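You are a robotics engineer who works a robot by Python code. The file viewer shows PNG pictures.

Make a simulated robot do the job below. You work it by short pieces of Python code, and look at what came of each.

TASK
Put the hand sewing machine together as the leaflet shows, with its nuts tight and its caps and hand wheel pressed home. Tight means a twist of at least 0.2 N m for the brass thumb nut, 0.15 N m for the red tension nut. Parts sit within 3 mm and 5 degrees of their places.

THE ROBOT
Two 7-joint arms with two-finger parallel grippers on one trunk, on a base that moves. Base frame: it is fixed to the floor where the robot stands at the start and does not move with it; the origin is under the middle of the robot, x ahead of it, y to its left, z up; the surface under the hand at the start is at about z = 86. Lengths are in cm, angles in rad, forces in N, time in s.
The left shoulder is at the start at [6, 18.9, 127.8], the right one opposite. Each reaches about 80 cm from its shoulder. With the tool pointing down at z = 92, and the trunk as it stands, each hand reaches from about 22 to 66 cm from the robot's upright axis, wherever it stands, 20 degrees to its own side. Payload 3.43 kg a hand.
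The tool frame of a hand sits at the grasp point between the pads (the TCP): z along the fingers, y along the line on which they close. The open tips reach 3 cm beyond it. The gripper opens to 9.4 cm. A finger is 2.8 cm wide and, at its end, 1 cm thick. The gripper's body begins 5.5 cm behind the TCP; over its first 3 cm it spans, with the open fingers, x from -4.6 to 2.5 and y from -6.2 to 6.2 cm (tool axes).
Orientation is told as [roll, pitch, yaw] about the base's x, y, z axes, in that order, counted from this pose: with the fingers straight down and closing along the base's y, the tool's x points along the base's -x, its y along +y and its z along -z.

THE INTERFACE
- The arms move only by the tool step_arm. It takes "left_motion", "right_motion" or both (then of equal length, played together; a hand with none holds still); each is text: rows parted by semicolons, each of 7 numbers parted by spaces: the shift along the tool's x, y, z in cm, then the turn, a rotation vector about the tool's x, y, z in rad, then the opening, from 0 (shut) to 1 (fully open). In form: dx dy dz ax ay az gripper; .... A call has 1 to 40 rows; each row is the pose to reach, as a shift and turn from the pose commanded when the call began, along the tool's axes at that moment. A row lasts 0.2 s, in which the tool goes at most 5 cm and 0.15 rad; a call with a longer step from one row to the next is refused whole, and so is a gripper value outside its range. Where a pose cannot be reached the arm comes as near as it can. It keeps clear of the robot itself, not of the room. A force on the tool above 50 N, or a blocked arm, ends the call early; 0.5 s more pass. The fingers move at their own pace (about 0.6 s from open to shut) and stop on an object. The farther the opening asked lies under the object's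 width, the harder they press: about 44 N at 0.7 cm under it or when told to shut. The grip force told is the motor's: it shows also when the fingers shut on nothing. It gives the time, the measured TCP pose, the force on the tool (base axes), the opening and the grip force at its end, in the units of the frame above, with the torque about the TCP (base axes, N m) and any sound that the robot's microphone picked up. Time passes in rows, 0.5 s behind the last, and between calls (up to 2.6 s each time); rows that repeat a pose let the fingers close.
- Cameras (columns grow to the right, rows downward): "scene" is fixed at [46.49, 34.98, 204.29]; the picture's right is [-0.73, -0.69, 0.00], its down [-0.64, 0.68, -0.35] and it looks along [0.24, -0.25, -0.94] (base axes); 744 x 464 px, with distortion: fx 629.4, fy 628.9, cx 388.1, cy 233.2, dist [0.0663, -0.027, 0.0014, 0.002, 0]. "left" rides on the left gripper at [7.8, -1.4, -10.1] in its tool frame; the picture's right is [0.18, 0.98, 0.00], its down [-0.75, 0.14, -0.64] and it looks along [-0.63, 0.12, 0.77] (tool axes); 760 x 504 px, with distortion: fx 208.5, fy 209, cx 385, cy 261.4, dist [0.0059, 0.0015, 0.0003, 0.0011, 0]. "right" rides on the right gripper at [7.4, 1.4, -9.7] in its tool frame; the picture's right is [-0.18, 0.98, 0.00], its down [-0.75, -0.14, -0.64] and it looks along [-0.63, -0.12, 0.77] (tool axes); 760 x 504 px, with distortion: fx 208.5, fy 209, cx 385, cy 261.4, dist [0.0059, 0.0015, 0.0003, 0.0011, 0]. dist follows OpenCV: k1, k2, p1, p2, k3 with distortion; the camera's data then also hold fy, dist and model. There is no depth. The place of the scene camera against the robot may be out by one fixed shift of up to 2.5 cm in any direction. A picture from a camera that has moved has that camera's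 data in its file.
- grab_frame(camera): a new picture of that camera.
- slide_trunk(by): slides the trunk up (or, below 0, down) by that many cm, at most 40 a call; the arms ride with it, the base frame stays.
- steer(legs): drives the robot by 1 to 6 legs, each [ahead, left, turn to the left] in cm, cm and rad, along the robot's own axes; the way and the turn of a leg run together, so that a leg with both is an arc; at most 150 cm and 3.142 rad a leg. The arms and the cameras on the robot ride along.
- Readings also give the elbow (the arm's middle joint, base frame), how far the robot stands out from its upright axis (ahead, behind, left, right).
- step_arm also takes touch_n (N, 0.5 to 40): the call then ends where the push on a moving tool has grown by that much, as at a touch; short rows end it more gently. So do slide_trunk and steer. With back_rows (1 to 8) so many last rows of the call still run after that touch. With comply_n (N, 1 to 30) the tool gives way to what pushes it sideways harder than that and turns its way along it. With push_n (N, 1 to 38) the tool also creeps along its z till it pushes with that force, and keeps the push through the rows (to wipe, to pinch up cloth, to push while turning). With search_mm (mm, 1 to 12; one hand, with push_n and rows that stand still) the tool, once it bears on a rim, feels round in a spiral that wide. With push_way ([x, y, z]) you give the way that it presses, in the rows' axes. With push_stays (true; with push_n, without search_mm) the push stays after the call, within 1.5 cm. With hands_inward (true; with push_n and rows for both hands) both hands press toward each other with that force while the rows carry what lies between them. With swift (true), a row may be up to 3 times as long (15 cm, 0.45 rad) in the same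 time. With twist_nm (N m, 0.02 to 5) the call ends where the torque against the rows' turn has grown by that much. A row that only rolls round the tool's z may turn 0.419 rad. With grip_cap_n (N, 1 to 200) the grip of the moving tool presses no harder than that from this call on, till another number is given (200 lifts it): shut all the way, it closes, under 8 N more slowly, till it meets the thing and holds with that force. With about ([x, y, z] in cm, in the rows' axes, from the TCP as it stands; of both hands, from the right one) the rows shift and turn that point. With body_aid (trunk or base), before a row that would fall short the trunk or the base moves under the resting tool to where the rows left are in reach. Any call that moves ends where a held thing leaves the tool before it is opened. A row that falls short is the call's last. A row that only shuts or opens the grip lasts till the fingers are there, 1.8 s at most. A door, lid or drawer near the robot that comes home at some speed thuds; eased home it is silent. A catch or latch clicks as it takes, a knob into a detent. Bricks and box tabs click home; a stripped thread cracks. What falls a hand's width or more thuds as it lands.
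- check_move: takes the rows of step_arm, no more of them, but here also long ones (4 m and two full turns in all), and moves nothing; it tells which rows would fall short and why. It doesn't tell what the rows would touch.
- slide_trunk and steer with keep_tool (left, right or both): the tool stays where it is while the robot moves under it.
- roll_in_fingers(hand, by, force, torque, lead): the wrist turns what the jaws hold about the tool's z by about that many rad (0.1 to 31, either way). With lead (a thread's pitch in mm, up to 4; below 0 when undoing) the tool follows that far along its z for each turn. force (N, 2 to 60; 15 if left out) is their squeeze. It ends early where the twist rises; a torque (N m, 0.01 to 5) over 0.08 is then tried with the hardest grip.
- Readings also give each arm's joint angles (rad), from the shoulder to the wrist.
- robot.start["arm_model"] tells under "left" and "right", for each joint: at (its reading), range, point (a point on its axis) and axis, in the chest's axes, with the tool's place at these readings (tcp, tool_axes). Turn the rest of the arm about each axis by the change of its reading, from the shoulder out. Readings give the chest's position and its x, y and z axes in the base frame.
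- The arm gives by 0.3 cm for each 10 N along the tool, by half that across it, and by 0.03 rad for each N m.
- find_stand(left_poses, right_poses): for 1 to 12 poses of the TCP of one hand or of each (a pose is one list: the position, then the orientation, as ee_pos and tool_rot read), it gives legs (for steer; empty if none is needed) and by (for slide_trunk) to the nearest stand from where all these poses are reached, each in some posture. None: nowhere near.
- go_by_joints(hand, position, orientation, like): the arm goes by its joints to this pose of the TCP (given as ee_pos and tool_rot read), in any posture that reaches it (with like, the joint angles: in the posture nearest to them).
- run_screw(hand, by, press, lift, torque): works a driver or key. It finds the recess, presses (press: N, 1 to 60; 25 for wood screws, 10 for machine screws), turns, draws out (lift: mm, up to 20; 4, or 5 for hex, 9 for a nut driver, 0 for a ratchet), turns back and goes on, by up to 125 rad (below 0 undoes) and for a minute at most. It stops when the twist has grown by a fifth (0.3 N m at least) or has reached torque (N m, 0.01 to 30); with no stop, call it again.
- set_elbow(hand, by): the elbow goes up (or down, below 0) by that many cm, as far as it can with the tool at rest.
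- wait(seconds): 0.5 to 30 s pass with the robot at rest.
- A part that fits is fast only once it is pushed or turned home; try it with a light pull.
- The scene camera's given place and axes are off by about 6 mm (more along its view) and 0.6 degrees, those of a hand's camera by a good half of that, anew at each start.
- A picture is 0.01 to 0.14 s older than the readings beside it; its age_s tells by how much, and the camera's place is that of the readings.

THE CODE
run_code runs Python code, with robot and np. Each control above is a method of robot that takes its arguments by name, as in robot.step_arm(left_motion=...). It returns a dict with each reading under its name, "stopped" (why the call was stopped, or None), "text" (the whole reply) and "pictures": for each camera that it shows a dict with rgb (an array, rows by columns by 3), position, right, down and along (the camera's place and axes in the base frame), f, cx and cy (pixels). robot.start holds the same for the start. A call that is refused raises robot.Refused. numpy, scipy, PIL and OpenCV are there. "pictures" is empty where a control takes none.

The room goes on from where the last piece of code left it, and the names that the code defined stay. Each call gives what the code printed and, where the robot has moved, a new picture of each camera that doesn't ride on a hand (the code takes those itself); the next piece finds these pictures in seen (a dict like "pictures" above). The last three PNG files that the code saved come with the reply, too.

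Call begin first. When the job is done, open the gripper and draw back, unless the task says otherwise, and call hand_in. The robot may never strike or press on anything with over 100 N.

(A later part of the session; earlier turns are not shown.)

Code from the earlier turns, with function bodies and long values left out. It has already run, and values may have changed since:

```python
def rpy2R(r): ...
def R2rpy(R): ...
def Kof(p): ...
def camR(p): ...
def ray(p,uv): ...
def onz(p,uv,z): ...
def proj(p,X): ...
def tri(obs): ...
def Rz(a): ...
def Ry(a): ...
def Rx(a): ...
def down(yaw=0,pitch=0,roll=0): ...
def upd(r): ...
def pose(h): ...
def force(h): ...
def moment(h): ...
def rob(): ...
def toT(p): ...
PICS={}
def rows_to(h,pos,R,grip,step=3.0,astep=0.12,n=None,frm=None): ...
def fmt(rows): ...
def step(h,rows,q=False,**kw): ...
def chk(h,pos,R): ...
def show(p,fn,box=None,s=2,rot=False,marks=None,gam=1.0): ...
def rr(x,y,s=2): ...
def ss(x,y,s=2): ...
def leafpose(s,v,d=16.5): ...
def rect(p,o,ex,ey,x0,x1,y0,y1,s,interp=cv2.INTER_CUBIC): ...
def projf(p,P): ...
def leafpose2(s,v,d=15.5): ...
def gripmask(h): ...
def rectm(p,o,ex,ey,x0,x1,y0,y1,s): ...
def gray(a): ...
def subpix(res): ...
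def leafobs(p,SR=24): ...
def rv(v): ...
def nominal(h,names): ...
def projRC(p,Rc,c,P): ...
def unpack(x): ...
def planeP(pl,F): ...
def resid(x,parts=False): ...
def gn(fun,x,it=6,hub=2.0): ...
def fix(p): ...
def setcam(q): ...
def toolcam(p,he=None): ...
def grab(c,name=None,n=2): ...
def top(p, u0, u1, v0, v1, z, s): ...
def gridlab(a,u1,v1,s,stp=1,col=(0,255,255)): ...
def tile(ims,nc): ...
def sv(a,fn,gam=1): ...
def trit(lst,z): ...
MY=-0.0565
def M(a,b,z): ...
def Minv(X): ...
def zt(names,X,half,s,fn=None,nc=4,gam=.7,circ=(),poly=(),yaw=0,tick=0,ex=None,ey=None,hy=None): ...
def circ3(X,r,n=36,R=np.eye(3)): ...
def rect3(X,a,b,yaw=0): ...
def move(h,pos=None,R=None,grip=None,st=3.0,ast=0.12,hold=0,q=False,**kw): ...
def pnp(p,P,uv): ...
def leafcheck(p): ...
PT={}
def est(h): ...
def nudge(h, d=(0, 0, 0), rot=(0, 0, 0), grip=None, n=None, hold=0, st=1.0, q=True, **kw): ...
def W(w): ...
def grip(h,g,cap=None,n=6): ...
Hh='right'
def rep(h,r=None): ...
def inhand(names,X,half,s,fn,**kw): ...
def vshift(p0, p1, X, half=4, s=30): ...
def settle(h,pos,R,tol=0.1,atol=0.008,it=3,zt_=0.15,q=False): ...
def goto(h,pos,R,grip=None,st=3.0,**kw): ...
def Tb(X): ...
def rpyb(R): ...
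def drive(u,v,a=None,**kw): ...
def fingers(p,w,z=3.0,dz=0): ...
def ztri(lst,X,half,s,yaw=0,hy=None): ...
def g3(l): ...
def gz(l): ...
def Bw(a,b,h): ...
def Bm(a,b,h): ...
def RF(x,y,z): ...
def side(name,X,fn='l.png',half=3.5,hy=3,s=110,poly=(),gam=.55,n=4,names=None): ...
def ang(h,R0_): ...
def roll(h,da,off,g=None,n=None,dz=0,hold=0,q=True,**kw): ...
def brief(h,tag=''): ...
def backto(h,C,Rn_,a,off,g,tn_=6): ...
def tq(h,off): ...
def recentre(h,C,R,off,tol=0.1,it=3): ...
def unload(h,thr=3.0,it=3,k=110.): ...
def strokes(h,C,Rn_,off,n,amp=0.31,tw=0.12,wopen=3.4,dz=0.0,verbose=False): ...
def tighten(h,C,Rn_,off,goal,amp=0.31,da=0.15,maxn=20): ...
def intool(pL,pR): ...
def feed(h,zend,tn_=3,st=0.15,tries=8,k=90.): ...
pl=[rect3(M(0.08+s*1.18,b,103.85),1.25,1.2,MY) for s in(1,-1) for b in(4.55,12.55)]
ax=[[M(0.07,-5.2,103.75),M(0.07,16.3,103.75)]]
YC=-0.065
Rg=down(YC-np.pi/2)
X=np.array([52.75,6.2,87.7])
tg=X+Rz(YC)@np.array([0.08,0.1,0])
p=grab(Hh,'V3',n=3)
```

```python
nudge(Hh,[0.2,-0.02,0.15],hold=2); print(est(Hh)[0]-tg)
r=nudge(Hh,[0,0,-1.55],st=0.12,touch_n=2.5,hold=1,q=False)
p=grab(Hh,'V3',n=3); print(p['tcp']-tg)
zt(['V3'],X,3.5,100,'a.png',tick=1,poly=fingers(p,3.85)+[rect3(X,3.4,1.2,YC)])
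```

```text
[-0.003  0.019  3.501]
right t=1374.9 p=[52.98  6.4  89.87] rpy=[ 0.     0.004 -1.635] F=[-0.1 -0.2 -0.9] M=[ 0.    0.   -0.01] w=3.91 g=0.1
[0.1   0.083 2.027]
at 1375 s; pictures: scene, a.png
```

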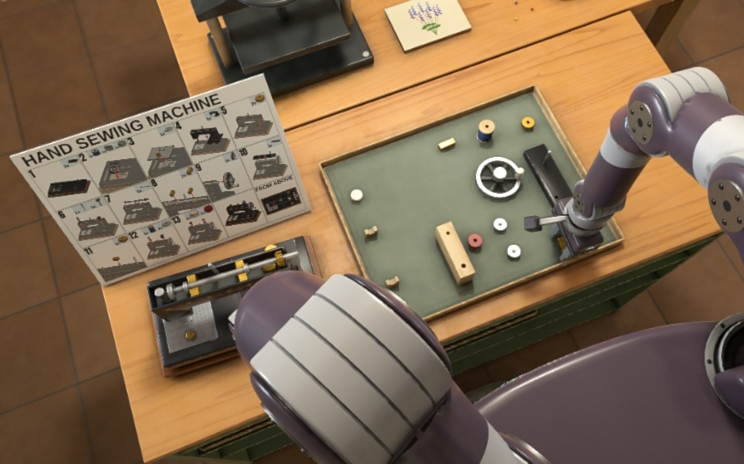

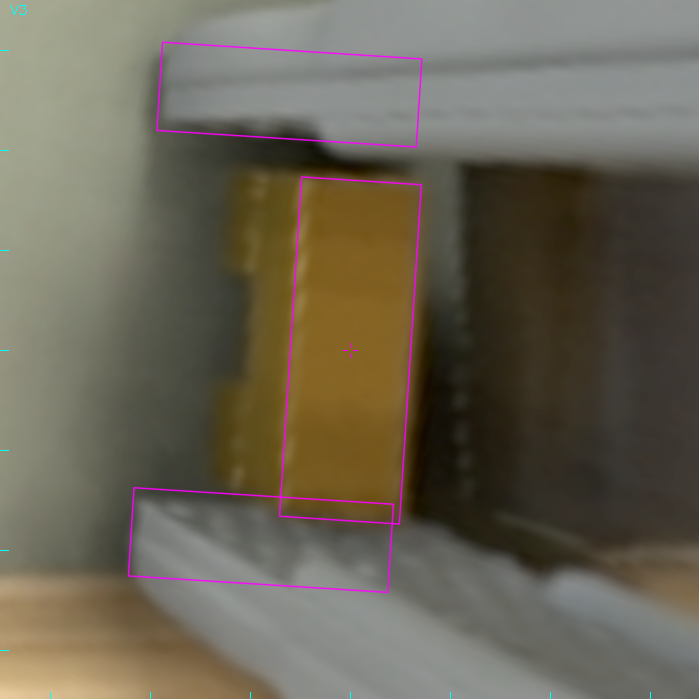

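```python
grip(Hh,0,cap=200,n=6)
pg=grab(Hh,'V4',n=3); print(pg['tcp'])
nudge(Hh,[0.1,0,4],st=0.4,touch_n=5,q=False)
p=grab(Hh,'V5',n=3)
zc=pg['tcp'][2]-87.7; zb=pg['tcp'][2]-86.34
inhand(['V4','V5'],[-0.2,0,zc],2.5,130,'a.png',tick=.5,poly=[rect3([-0.2,0,zc],1.2,3.4),rect3([-0.2,0,zb],1.2,3.4)])
```

```text
right t=1376.5 p=[52.94  6.43 89.92] rpy=[-0.001  0.006 -1.635] F=[0.1 0.4 0.3] M=[ 0.03  0.   -0.01] w=3.31 g=44.0
[52.904  6.419 89.774]
right t=1379.4 p=[53.11  6.39 93.6 ] rpy=[-0.001  0.004 -1.635] F=[-0.5  0.5 -0.2] M=[0.01 0.04 0.  ] w=3.31 g=43.9
at 1379 s; pictures: scene, a.png
```

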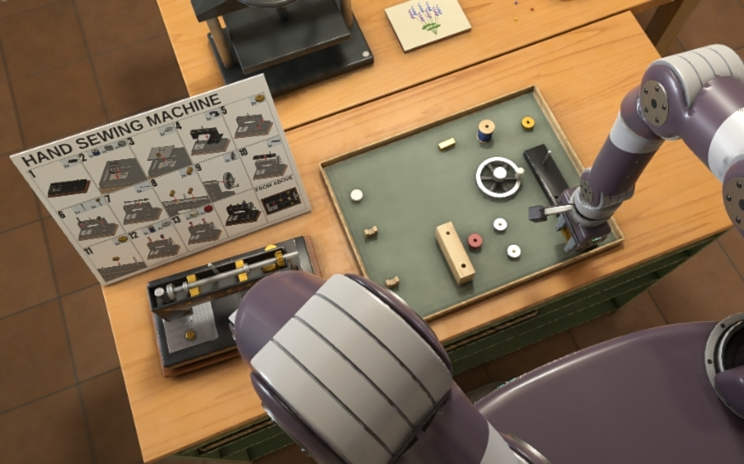

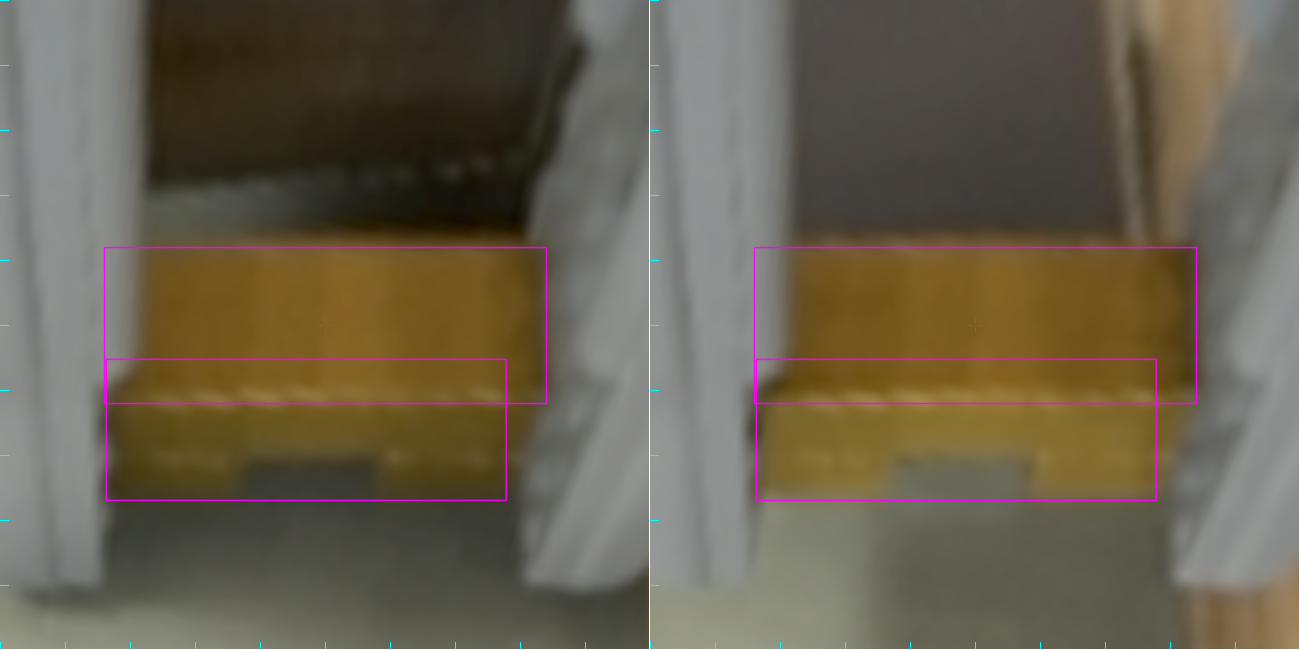

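```python
move(Hh,[54,8,116],Rg,q=True)
drive(16.3,72)
RS=down(MY-np.pi/2)
BR1=M(0.07,12.54,103.85); tg=BR1-RS@np.array([-0.25,0,0])
move(Hh,[tg[0],tg[1],116],RS,q=True)
goto(Hh,[tg[0],tg[1],109.6],RS,st=1,tol=0.07,atol=0.005)
p=grab(Hh,'V6',n=3)
zt(['V6'],BR1,3,130,'a.png',yaw=MY,poly=pl,tick=.5,gam=.6)
```

```text
robot [16.544 71.893 -0.006] None [43.2, 24.0, 34.2, 26.0]
settled(3) err [-0.067 -0.14  -0.024] [-0.003 -0.003 -0.001]
at 1391 s; pictures: scene, a.png
```

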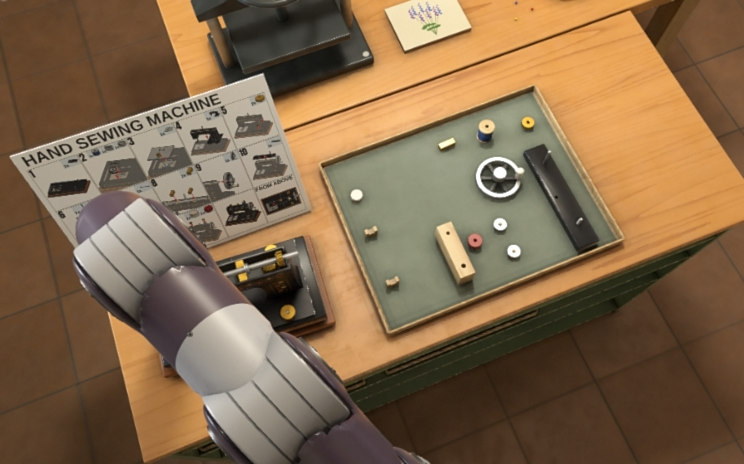

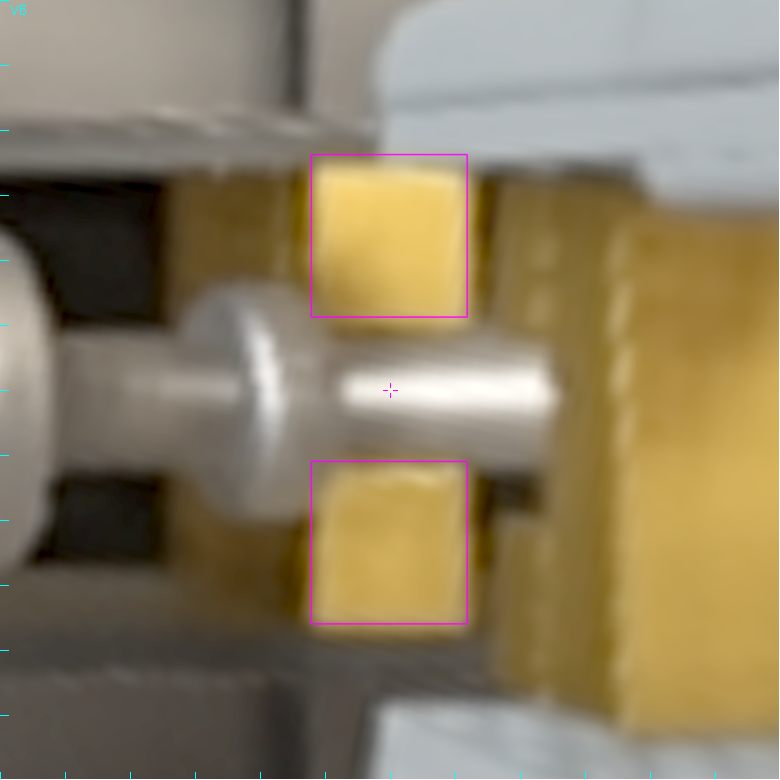

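```python
BR1=M(0.04,12.52,103.85); tg=BR1-RS@np.array([-0.25,0,0])
goto(Hh,[tg[0],tg[1],108.3],RS,st=0.5,tol=0.06,atol=0.005)
r=nudge(Hh,[0,0,-1.5],st=0.08,touch_n=3,q=False)
p=grab(Hh,'V7',n=3); print(Minv(p['tcp']+p['R']@np.array([-0.25,0,3.43])))
zt(['V7'],BR1,3,130,'a.png',yaw=MY,poly=pl,tick=.5,gam=.6)
```

```text
settled(3) err [-0.022  0.021  0.05 ] [-0.004 -0.001 -0.   ]
right t=1398.3 p=[ 64.86  71.94 107.27] rpy=[ 0.001 -0.004 -1.627] F=[-0.1  0.  -0.8] M=[ 0.02  0.03 -0.01] w=3.31 g=44.4 | stopped in row 17 (right hand): the force on the tool changed by as much as was asked; the commanded pose now lies on the row's line, as far along as the tool got
[  0.222  12.396 103.709]
at 1398 s; pictures: scene, a.png
```

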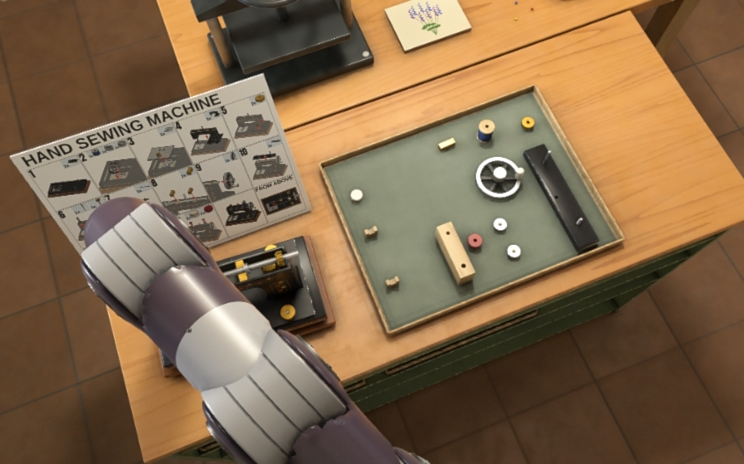

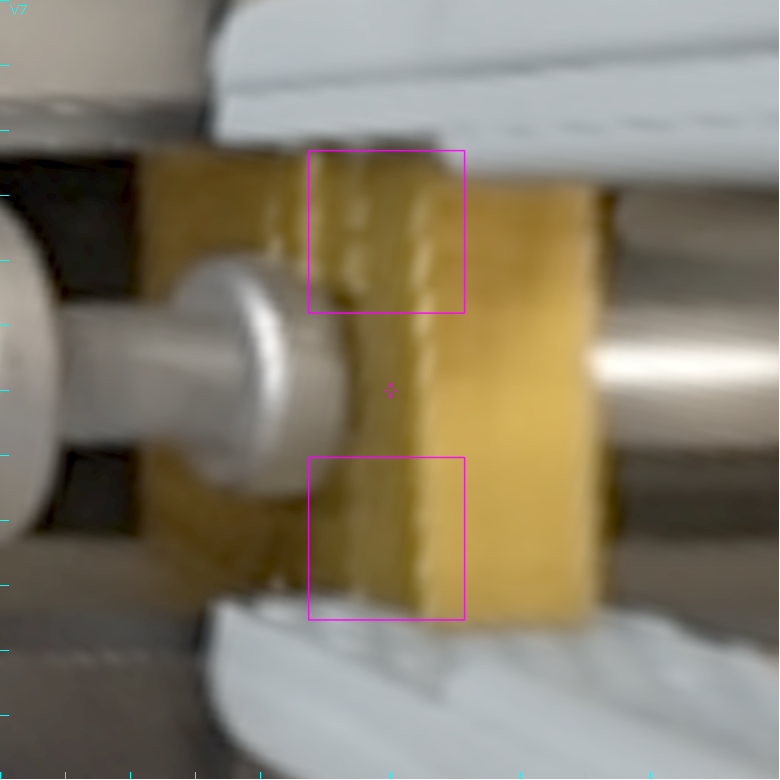

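```python
import inspect
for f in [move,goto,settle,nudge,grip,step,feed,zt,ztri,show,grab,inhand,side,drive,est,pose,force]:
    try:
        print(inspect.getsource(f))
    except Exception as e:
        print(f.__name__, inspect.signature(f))
print(pose('right'), est('right'))
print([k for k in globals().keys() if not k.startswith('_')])
```

```text
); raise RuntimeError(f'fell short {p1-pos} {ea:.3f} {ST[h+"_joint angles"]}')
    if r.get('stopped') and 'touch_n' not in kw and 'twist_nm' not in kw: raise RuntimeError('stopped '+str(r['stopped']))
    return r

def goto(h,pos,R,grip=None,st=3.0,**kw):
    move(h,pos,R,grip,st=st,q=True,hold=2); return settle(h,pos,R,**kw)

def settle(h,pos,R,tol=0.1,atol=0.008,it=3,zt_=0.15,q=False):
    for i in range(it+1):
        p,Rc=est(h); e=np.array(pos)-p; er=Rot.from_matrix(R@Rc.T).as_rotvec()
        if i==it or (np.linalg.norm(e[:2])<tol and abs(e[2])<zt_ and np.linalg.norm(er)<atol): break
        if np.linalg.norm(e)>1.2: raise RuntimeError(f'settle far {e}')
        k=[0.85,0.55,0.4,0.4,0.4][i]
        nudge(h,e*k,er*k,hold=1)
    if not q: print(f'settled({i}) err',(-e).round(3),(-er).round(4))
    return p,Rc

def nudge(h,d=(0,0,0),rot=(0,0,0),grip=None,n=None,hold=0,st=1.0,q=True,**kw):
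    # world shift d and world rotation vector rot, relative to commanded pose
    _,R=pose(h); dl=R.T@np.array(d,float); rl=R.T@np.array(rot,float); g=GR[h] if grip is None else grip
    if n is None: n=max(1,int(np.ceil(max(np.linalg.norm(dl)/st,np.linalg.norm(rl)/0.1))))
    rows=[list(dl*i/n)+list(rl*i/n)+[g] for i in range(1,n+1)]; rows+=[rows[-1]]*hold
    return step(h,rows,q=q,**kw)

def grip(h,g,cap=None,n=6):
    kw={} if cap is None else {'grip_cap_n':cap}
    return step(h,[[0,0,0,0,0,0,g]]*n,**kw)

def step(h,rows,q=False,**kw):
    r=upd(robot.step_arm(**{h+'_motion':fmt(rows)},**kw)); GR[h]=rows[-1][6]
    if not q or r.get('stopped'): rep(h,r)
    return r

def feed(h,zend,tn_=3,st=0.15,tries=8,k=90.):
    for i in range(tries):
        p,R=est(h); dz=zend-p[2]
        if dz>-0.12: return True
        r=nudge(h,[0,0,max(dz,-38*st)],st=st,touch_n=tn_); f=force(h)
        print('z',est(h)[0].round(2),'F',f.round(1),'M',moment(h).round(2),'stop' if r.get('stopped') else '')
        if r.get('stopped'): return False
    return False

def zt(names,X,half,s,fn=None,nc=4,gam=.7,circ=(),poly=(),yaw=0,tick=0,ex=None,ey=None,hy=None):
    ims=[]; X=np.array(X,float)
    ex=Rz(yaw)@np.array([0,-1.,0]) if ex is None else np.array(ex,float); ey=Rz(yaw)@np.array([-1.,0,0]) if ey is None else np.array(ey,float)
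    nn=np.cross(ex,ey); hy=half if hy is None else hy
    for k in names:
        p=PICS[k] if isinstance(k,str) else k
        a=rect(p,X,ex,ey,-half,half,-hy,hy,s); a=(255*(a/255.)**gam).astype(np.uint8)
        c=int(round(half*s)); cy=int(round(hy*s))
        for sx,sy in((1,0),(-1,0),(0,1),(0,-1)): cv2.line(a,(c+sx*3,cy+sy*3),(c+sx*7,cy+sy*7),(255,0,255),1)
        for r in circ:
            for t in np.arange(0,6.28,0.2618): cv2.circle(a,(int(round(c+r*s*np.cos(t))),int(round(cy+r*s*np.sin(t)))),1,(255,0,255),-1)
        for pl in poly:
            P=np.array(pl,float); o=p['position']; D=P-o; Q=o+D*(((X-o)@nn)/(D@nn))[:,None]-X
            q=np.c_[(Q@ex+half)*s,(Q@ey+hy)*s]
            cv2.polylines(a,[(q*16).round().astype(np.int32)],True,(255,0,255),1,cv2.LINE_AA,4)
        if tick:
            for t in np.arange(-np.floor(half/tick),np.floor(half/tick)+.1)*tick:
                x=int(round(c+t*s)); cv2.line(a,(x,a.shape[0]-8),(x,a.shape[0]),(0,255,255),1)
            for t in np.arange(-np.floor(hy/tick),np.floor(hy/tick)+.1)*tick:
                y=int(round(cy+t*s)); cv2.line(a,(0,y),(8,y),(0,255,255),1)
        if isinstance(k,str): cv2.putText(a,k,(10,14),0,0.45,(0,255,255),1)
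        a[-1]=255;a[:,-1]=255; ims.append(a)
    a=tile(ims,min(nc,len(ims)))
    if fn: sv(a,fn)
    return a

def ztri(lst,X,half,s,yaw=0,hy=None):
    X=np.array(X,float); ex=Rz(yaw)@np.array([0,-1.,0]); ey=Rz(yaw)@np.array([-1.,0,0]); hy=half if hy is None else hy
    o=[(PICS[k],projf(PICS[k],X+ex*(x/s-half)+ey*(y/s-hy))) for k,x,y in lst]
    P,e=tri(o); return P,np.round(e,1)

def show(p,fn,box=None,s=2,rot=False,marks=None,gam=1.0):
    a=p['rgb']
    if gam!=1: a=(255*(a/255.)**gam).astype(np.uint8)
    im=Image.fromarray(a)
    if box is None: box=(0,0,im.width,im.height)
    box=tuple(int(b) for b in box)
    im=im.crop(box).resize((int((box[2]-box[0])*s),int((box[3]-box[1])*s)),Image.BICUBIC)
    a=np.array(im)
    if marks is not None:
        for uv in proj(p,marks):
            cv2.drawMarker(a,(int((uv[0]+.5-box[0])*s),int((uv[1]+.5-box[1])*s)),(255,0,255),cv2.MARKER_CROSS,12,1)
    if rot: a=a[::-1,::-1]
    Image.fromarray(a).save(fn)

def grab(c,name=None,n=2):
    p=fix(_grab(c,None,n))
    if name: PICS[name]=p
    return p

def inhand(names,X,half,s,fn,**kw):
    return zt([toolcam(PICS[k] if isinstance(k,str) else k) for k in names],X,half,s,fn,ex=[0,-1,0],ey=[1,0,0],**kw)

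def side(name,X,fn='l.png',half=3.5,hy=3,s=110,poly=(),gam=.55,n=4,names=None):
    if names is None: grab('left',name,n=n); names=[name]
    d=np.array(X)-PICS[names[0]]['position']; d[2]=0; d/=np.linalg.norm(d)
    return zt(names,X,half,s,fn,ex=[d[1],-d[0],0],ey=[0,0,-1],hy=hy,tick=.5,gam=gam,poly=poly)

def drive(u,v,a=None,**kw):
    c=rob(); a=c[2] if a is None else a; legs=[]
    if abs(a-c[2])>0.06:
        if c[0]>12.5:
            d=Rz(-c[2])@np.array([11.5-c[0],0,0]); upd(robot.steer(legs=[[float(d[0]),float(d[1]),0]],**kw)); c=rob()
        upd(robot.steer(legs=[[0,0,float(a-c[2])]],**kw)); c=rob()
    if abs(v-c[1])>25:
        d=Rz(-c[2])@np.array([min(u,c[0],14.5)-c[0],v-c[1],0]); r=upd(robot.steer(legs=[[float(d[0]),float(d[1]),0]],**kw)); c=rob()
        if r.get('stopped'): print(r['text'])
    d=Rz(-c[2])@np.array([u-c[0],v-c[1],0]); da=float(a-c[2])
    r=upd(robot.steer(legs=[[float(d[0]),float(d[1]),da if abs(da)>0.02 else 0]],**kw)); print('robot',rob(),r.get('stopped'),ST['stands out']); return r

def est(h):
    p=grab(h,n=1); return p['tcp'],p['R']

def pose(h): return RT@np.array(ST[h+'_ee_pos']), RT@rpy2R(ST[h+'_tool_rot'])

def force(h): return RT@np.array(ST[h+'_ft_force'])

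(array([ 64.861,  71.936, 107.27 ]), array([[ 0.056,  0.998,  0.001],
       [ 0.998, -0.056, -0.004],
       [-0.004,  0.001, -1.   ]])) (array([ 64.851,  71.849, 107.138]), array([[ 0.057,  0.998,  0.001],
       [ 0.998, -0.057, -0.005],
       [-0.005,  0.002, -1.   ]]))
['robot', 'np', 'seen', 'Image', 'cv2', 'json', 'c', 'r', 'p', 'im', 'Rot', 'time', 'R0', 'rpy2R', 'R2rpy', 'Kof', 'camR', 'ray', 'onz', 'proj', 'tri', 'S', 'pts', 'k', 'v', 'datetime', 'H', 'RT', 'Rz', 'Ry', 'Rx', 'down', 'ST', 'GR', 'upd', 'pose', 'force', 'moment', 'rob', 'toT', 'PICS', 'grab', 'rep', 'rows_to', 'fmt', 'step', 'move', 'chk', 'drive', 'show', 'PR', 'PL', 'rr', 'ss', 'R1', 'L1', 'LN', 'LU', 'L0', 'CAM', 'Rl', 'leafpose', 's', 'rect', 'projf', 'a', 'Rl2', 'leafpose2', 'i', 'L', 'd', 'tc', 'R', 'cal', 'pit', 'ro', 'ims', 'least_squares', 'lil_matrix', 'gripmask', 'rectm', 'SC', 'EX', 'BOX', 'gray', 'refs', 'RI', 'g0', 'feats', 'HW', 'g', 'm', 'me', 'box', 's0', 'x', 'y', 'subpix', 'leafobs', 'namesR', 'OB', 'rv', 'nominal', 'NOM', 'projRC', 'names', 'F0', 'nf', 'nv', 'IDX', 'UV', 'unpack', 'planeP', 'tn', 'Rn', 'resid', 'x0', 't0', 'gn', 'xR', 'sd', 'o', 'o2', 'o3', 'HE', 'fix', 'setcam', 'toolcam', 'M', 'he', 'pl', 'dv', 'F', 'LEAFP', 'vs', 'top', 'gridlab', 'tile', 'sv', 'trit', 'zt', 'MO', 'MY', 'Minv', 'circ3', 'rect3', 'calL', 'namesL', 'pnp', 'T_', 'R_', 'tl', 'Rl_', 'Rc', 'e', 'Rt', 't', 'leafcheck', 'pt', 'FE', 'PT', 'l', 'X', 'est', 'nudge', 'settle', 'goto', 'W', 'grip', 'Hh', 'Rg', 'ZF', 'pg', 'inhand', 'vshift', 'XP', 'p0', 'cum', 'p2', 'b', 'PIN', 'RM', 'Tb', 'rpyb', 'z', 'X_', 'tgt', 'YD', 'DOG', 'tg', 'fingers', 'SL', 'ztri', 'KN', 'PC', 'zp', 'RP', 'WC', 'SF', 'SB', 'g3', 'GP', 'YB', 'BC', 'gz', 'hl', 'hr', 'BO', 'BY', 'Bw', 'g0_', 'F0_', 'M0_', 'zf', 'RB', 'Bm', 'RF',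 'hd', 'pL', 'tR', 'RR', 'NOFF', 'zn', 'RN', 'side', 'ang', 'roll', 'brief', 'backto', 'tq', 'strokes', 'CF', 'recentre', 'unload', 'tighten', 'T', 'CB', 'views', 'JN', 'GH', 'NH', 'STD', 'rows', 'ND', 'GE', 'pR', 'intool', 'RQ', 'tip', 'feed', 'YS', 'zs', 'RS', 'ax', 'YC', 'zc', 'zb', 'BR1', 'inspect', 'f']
at 1398 s; pictures: none, as the robot has not moved
```

```python
print(pose('left'), rob(), BR1, zb, zc, YC)
grab('left','W0L',n=4); grab('right','W0R',n=4)
X=M(0.07,12.55,104.3)
show(PICS['W0L'],'a.png',s=2,gam=.7,marks=[X])
show(PICS['W0R'],'b.png',s=2,gam=.7,marks=[X],rot=True)
side('W0L',X,'l.png',names=['W0L'],half=5,hy=4,s=100)
```

```text
(array([ 44.293, 101.546, 122.31 ]), array([[-1.   ,  0.018, -0.002],
       [ 0.018,  1.   ,  0.002],
       [ 0.002,  0.002, -1.   ]])) [16.509 71.921 -0.006] [ 64.667  71.718 103.85 ] 3.4336117977692595 2.07361179776926 -0.065
at 1398 s; pictures: a.png, b.png, l.png
```

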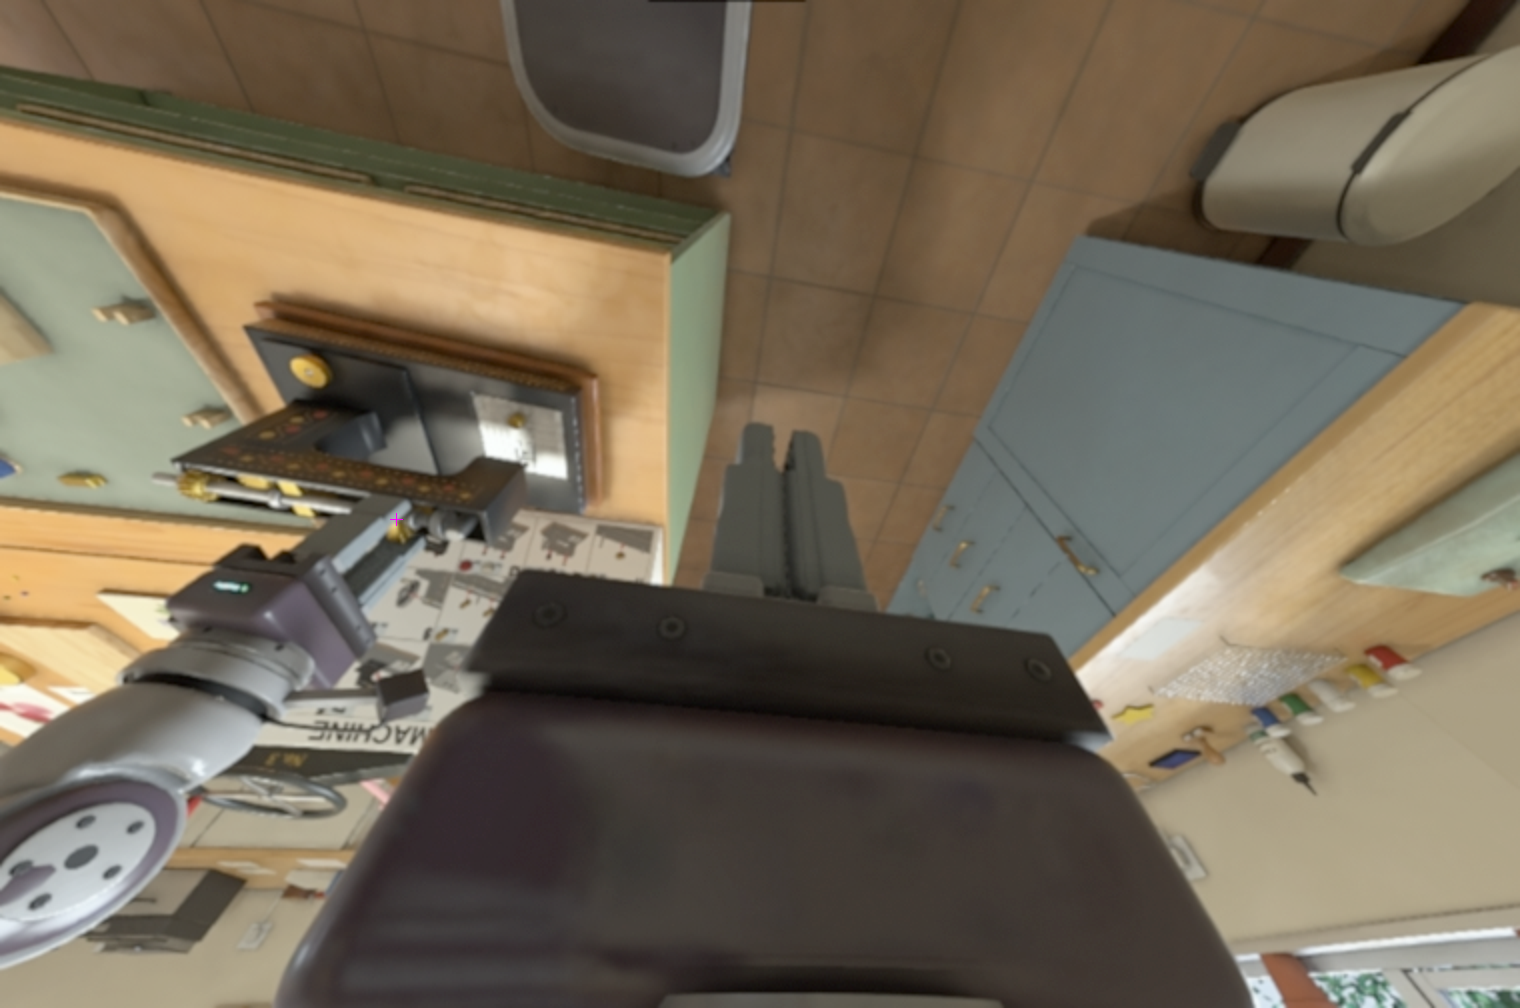

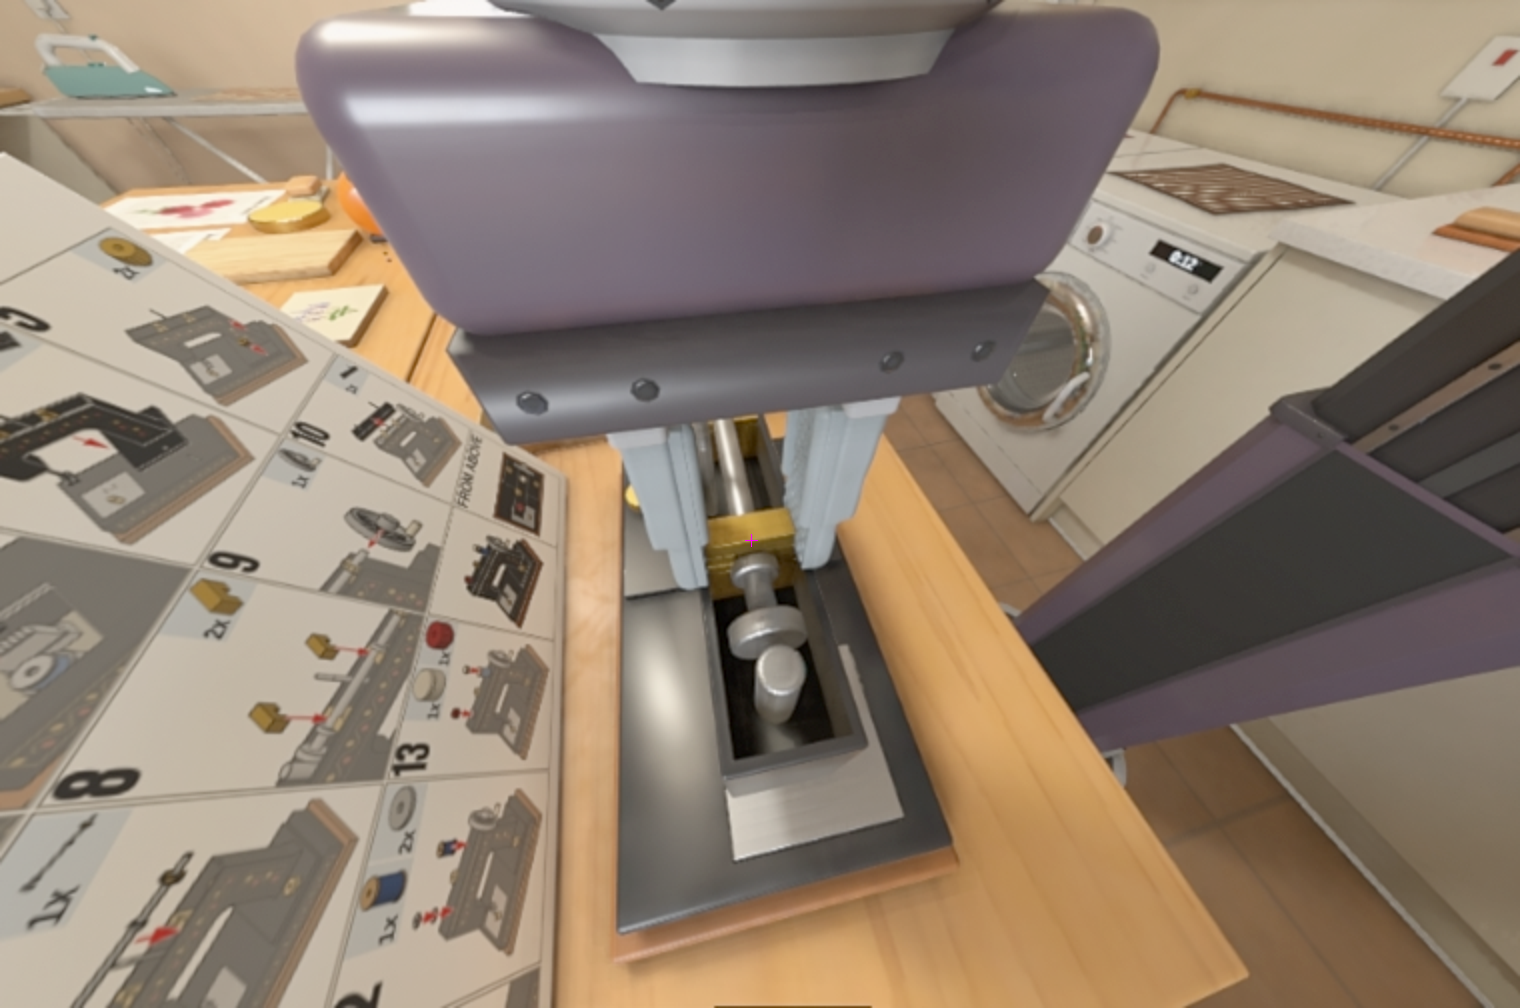

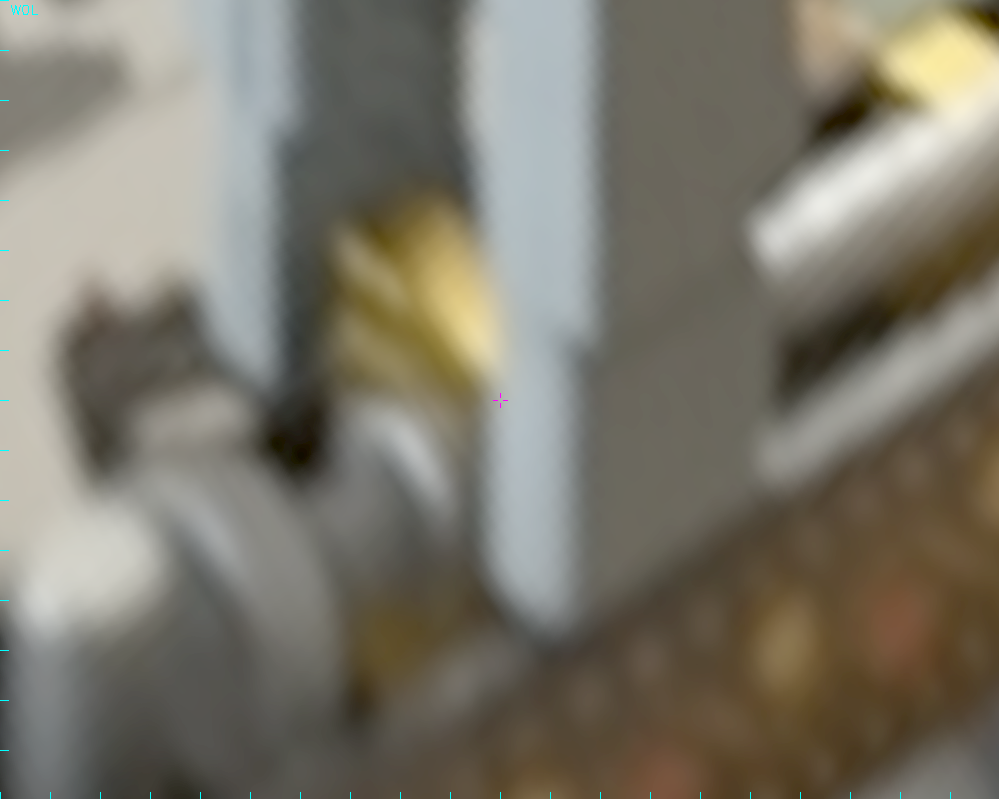

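```python
p=PICS['W0R']
X=M(0.07,13.15,104.0)
ea=Rz(MY)@np.array([1,0,0.]); eb=Rz(MY)@np.array([0,1,0.])
def box_a(b,z0,z1,a0=0.07,h=1.7): return [M(a0-h,b,z0),M(a0+h,b,z0),M(a0+h,b,z1),M(a0-h,b,z1)]
zt(['W0R'],X,3,180,'a.png',ex=-ea,ey=[0,0,-1],hy=3.2,tick=.5,gam=.6,poly=[box_a(13.15,103.85,105.2)])
show(p,'b.png',box=(350,200,440,290),s=12,gam=.6,rot=True)
print(force('right'),moment('right'))
```

```text
[-0.133  0.047 -0.8  ] [ 0.018  0.031 -0.01 ]
at 1398 s; pictures: a.png, b.png
```

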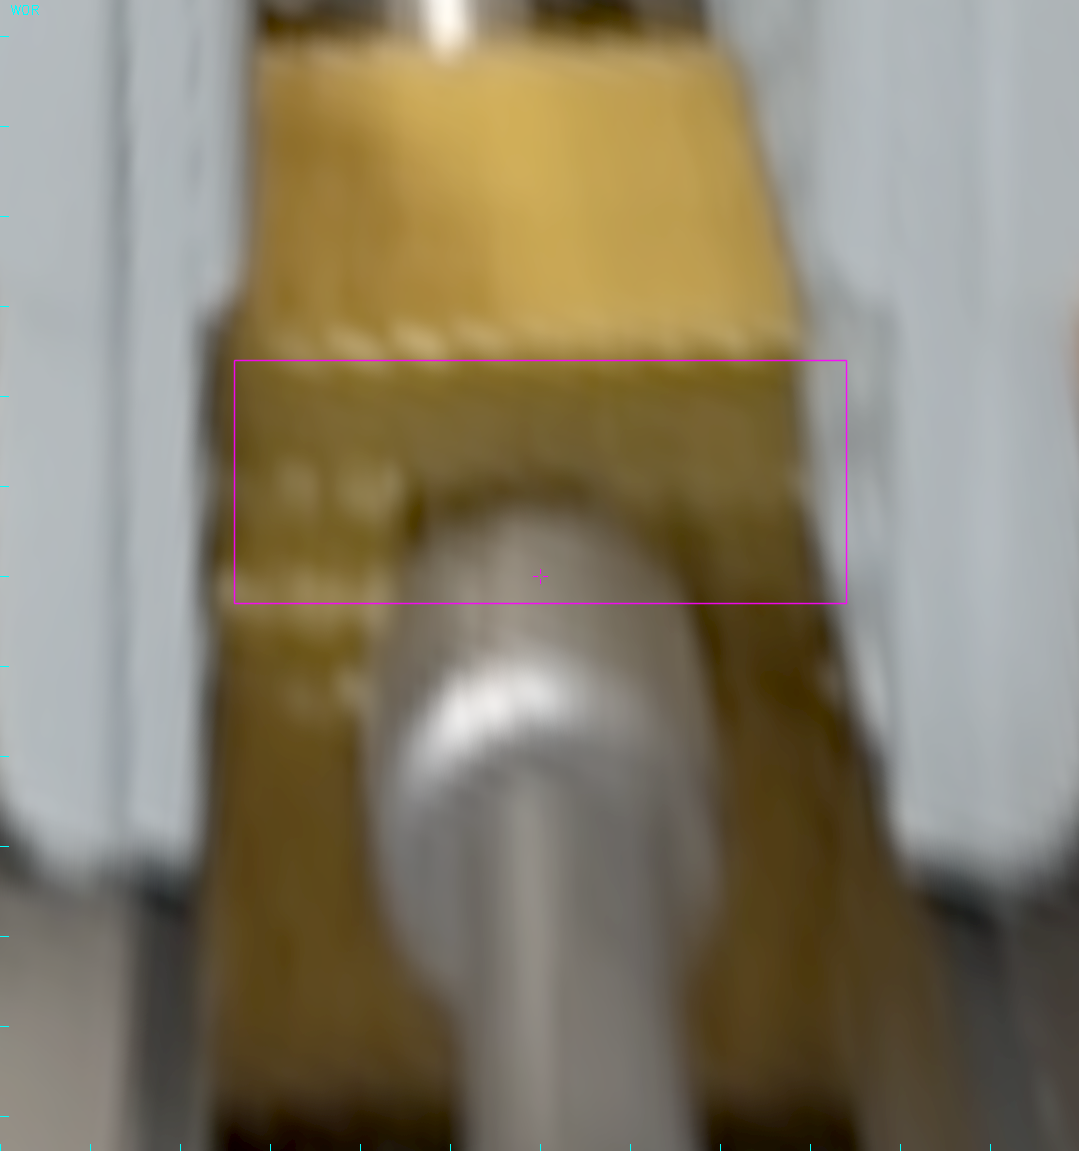

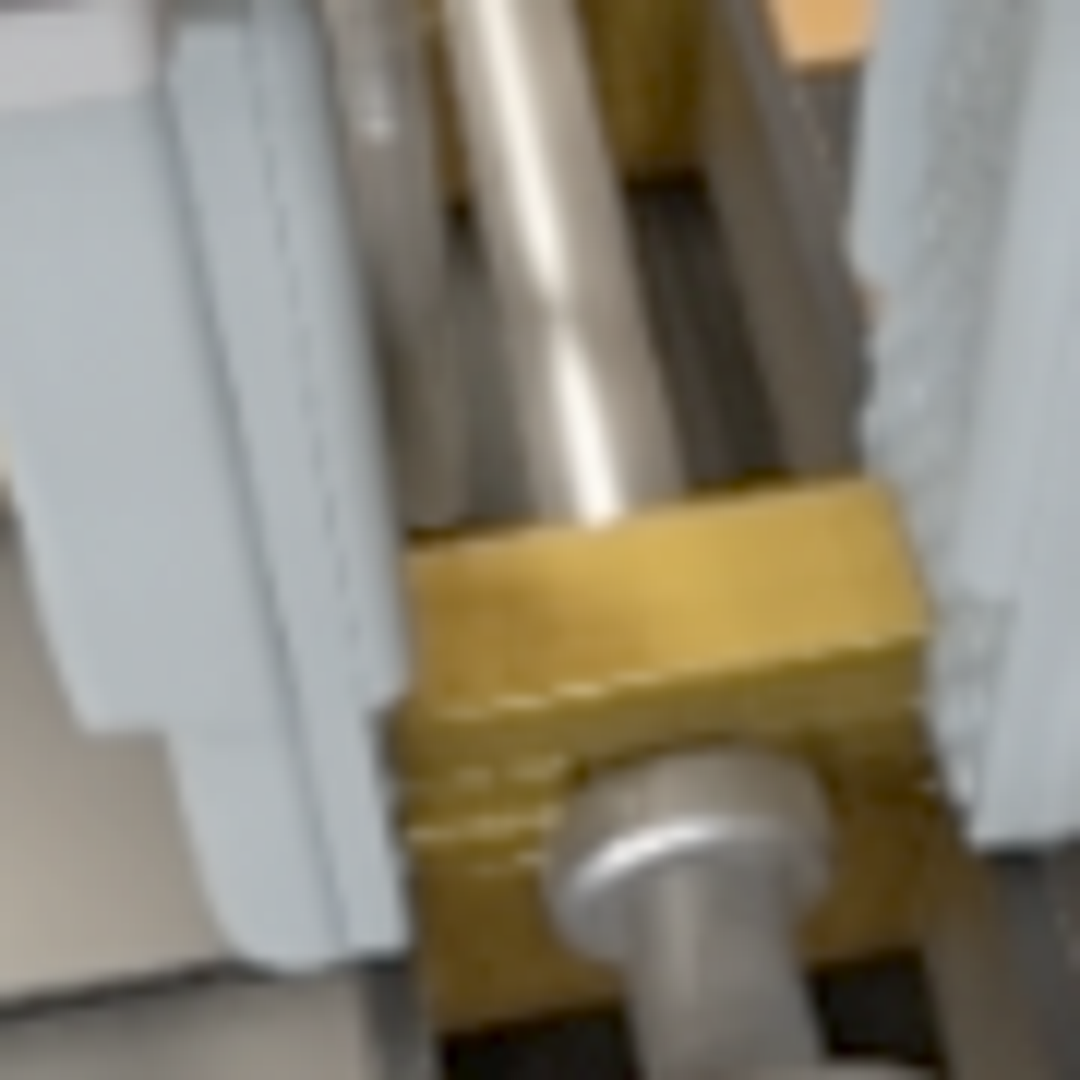

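```python
nudge(Hh,-0.12*ea+0.1*eb,hold=2)
def capb():
    p,R=est(Hh); return Minv(p+R@np.array([-0.25,0,3.43]))
print(capb())
r=step(Hh,[[0,0,0,0,0,0,0]]*8,push_n=5)
print(capb())
grab('right','W1R',n=4)
zt(['W0R','W1R'],X,3,120,'a.png',ex=-ea,ey=[0,0,-1],hy=3.2,tick=.5,gam=.6,poly=[box_a(13.15,103.85,105.2)])
```

```text
[ -0.022  12.593 103.711]
right t=1400.8 p=[ 64.74  72.09 107.2 ] rpy=[-0.001 -0.004 -1.627] F=[-1.3  1.6  2.4] M=[0.01 0.14 0.  ] w=3.31 g=43.8
[  0.03   12.606 103.684]
at 1401 s; pictures: scene, a.png
```

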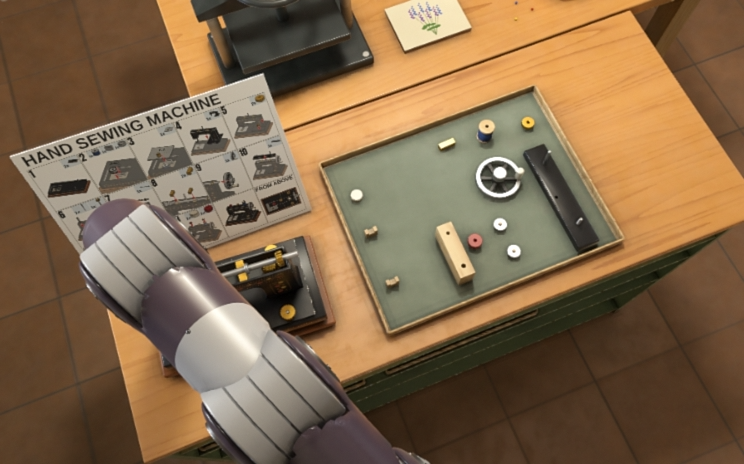

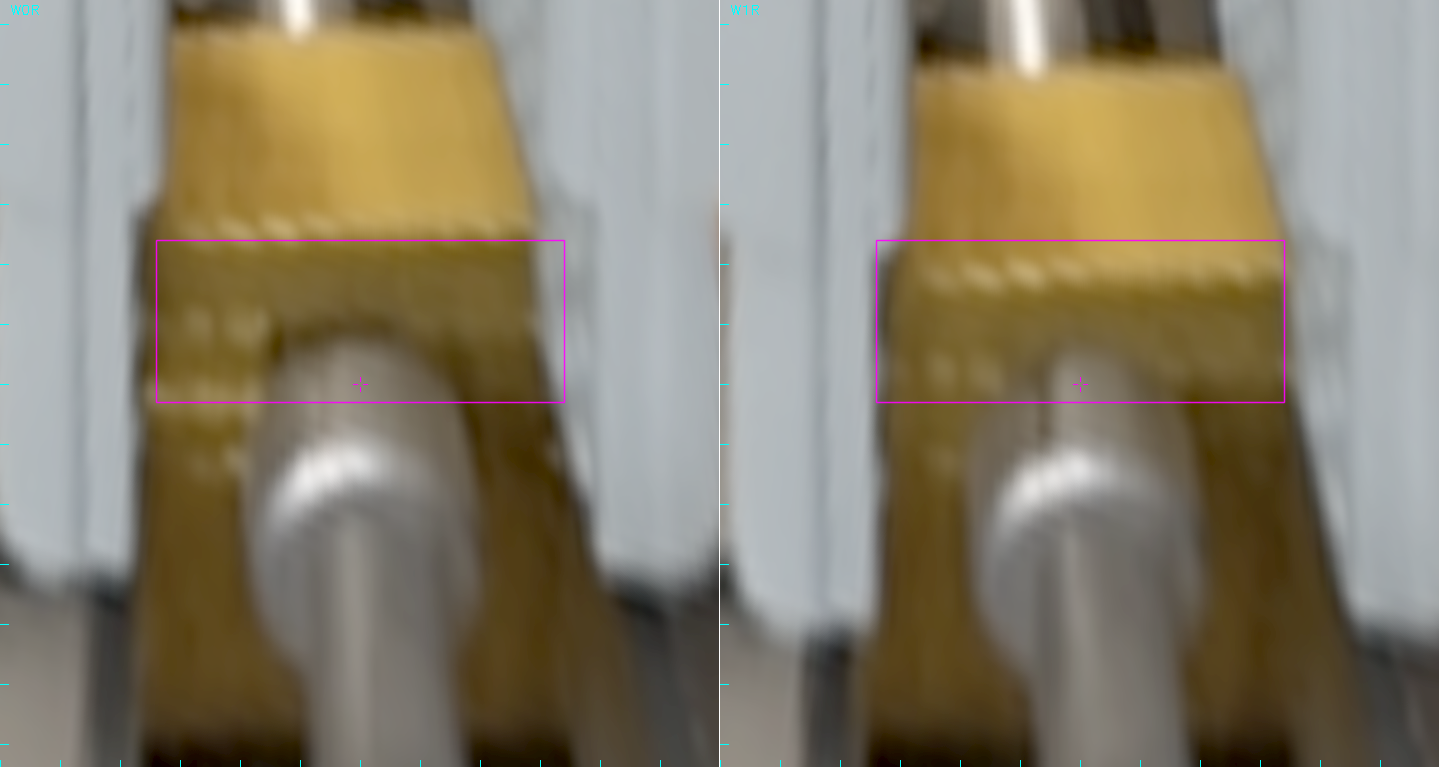

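```python
for pn in (12,20,28):
    r=step(Hh,[[0,0,0,0,0,0,0]]*10,push_n=pn)
    print(pn,capb())
    grab('right',f'W2_{pn}',n=3)
zt(['W1R','W2_12','W2_20','W2_28'],X,3,100,'a.png',nc=2,ex=-ea,ey=[0,0,-1],hy=3.2,tick=.5,gam=.6,poly=[box_a(13.15,103.85,105.2)])
```

```text
right t=1403.0 p=[ 64.79  71.96 107.26] rpy=[-0.001 -0.002 -1.627] F=[-0.3 -6.1 13.8] M=[0.03 0.15 0.05] w=3.31 g=44.4 | heard: snap
12 [  0.093  12.481 103.765]
right t=1405.2 p=[ 64.79  71.96 107.26] rpy=[ 0.001 -0.006 -1.627] F=[-2.6 -7.2 18.2] M=[-0.15  0.16  0.02] w=3.31 g=44.5
20 [  0.081  12.433 103.646]
right t=1407.4 p=[ 64.78  71.96 107.25] rpy=[ 0.004 -0.007 -1.627] F=[-3.5 -7.5 27.1] M=[-0.23  0.2  -0.02] w=3.31 g=43.5
28 [  0.085  12.437 103.639]
at 1407 s; pictures: scene, a.png
```

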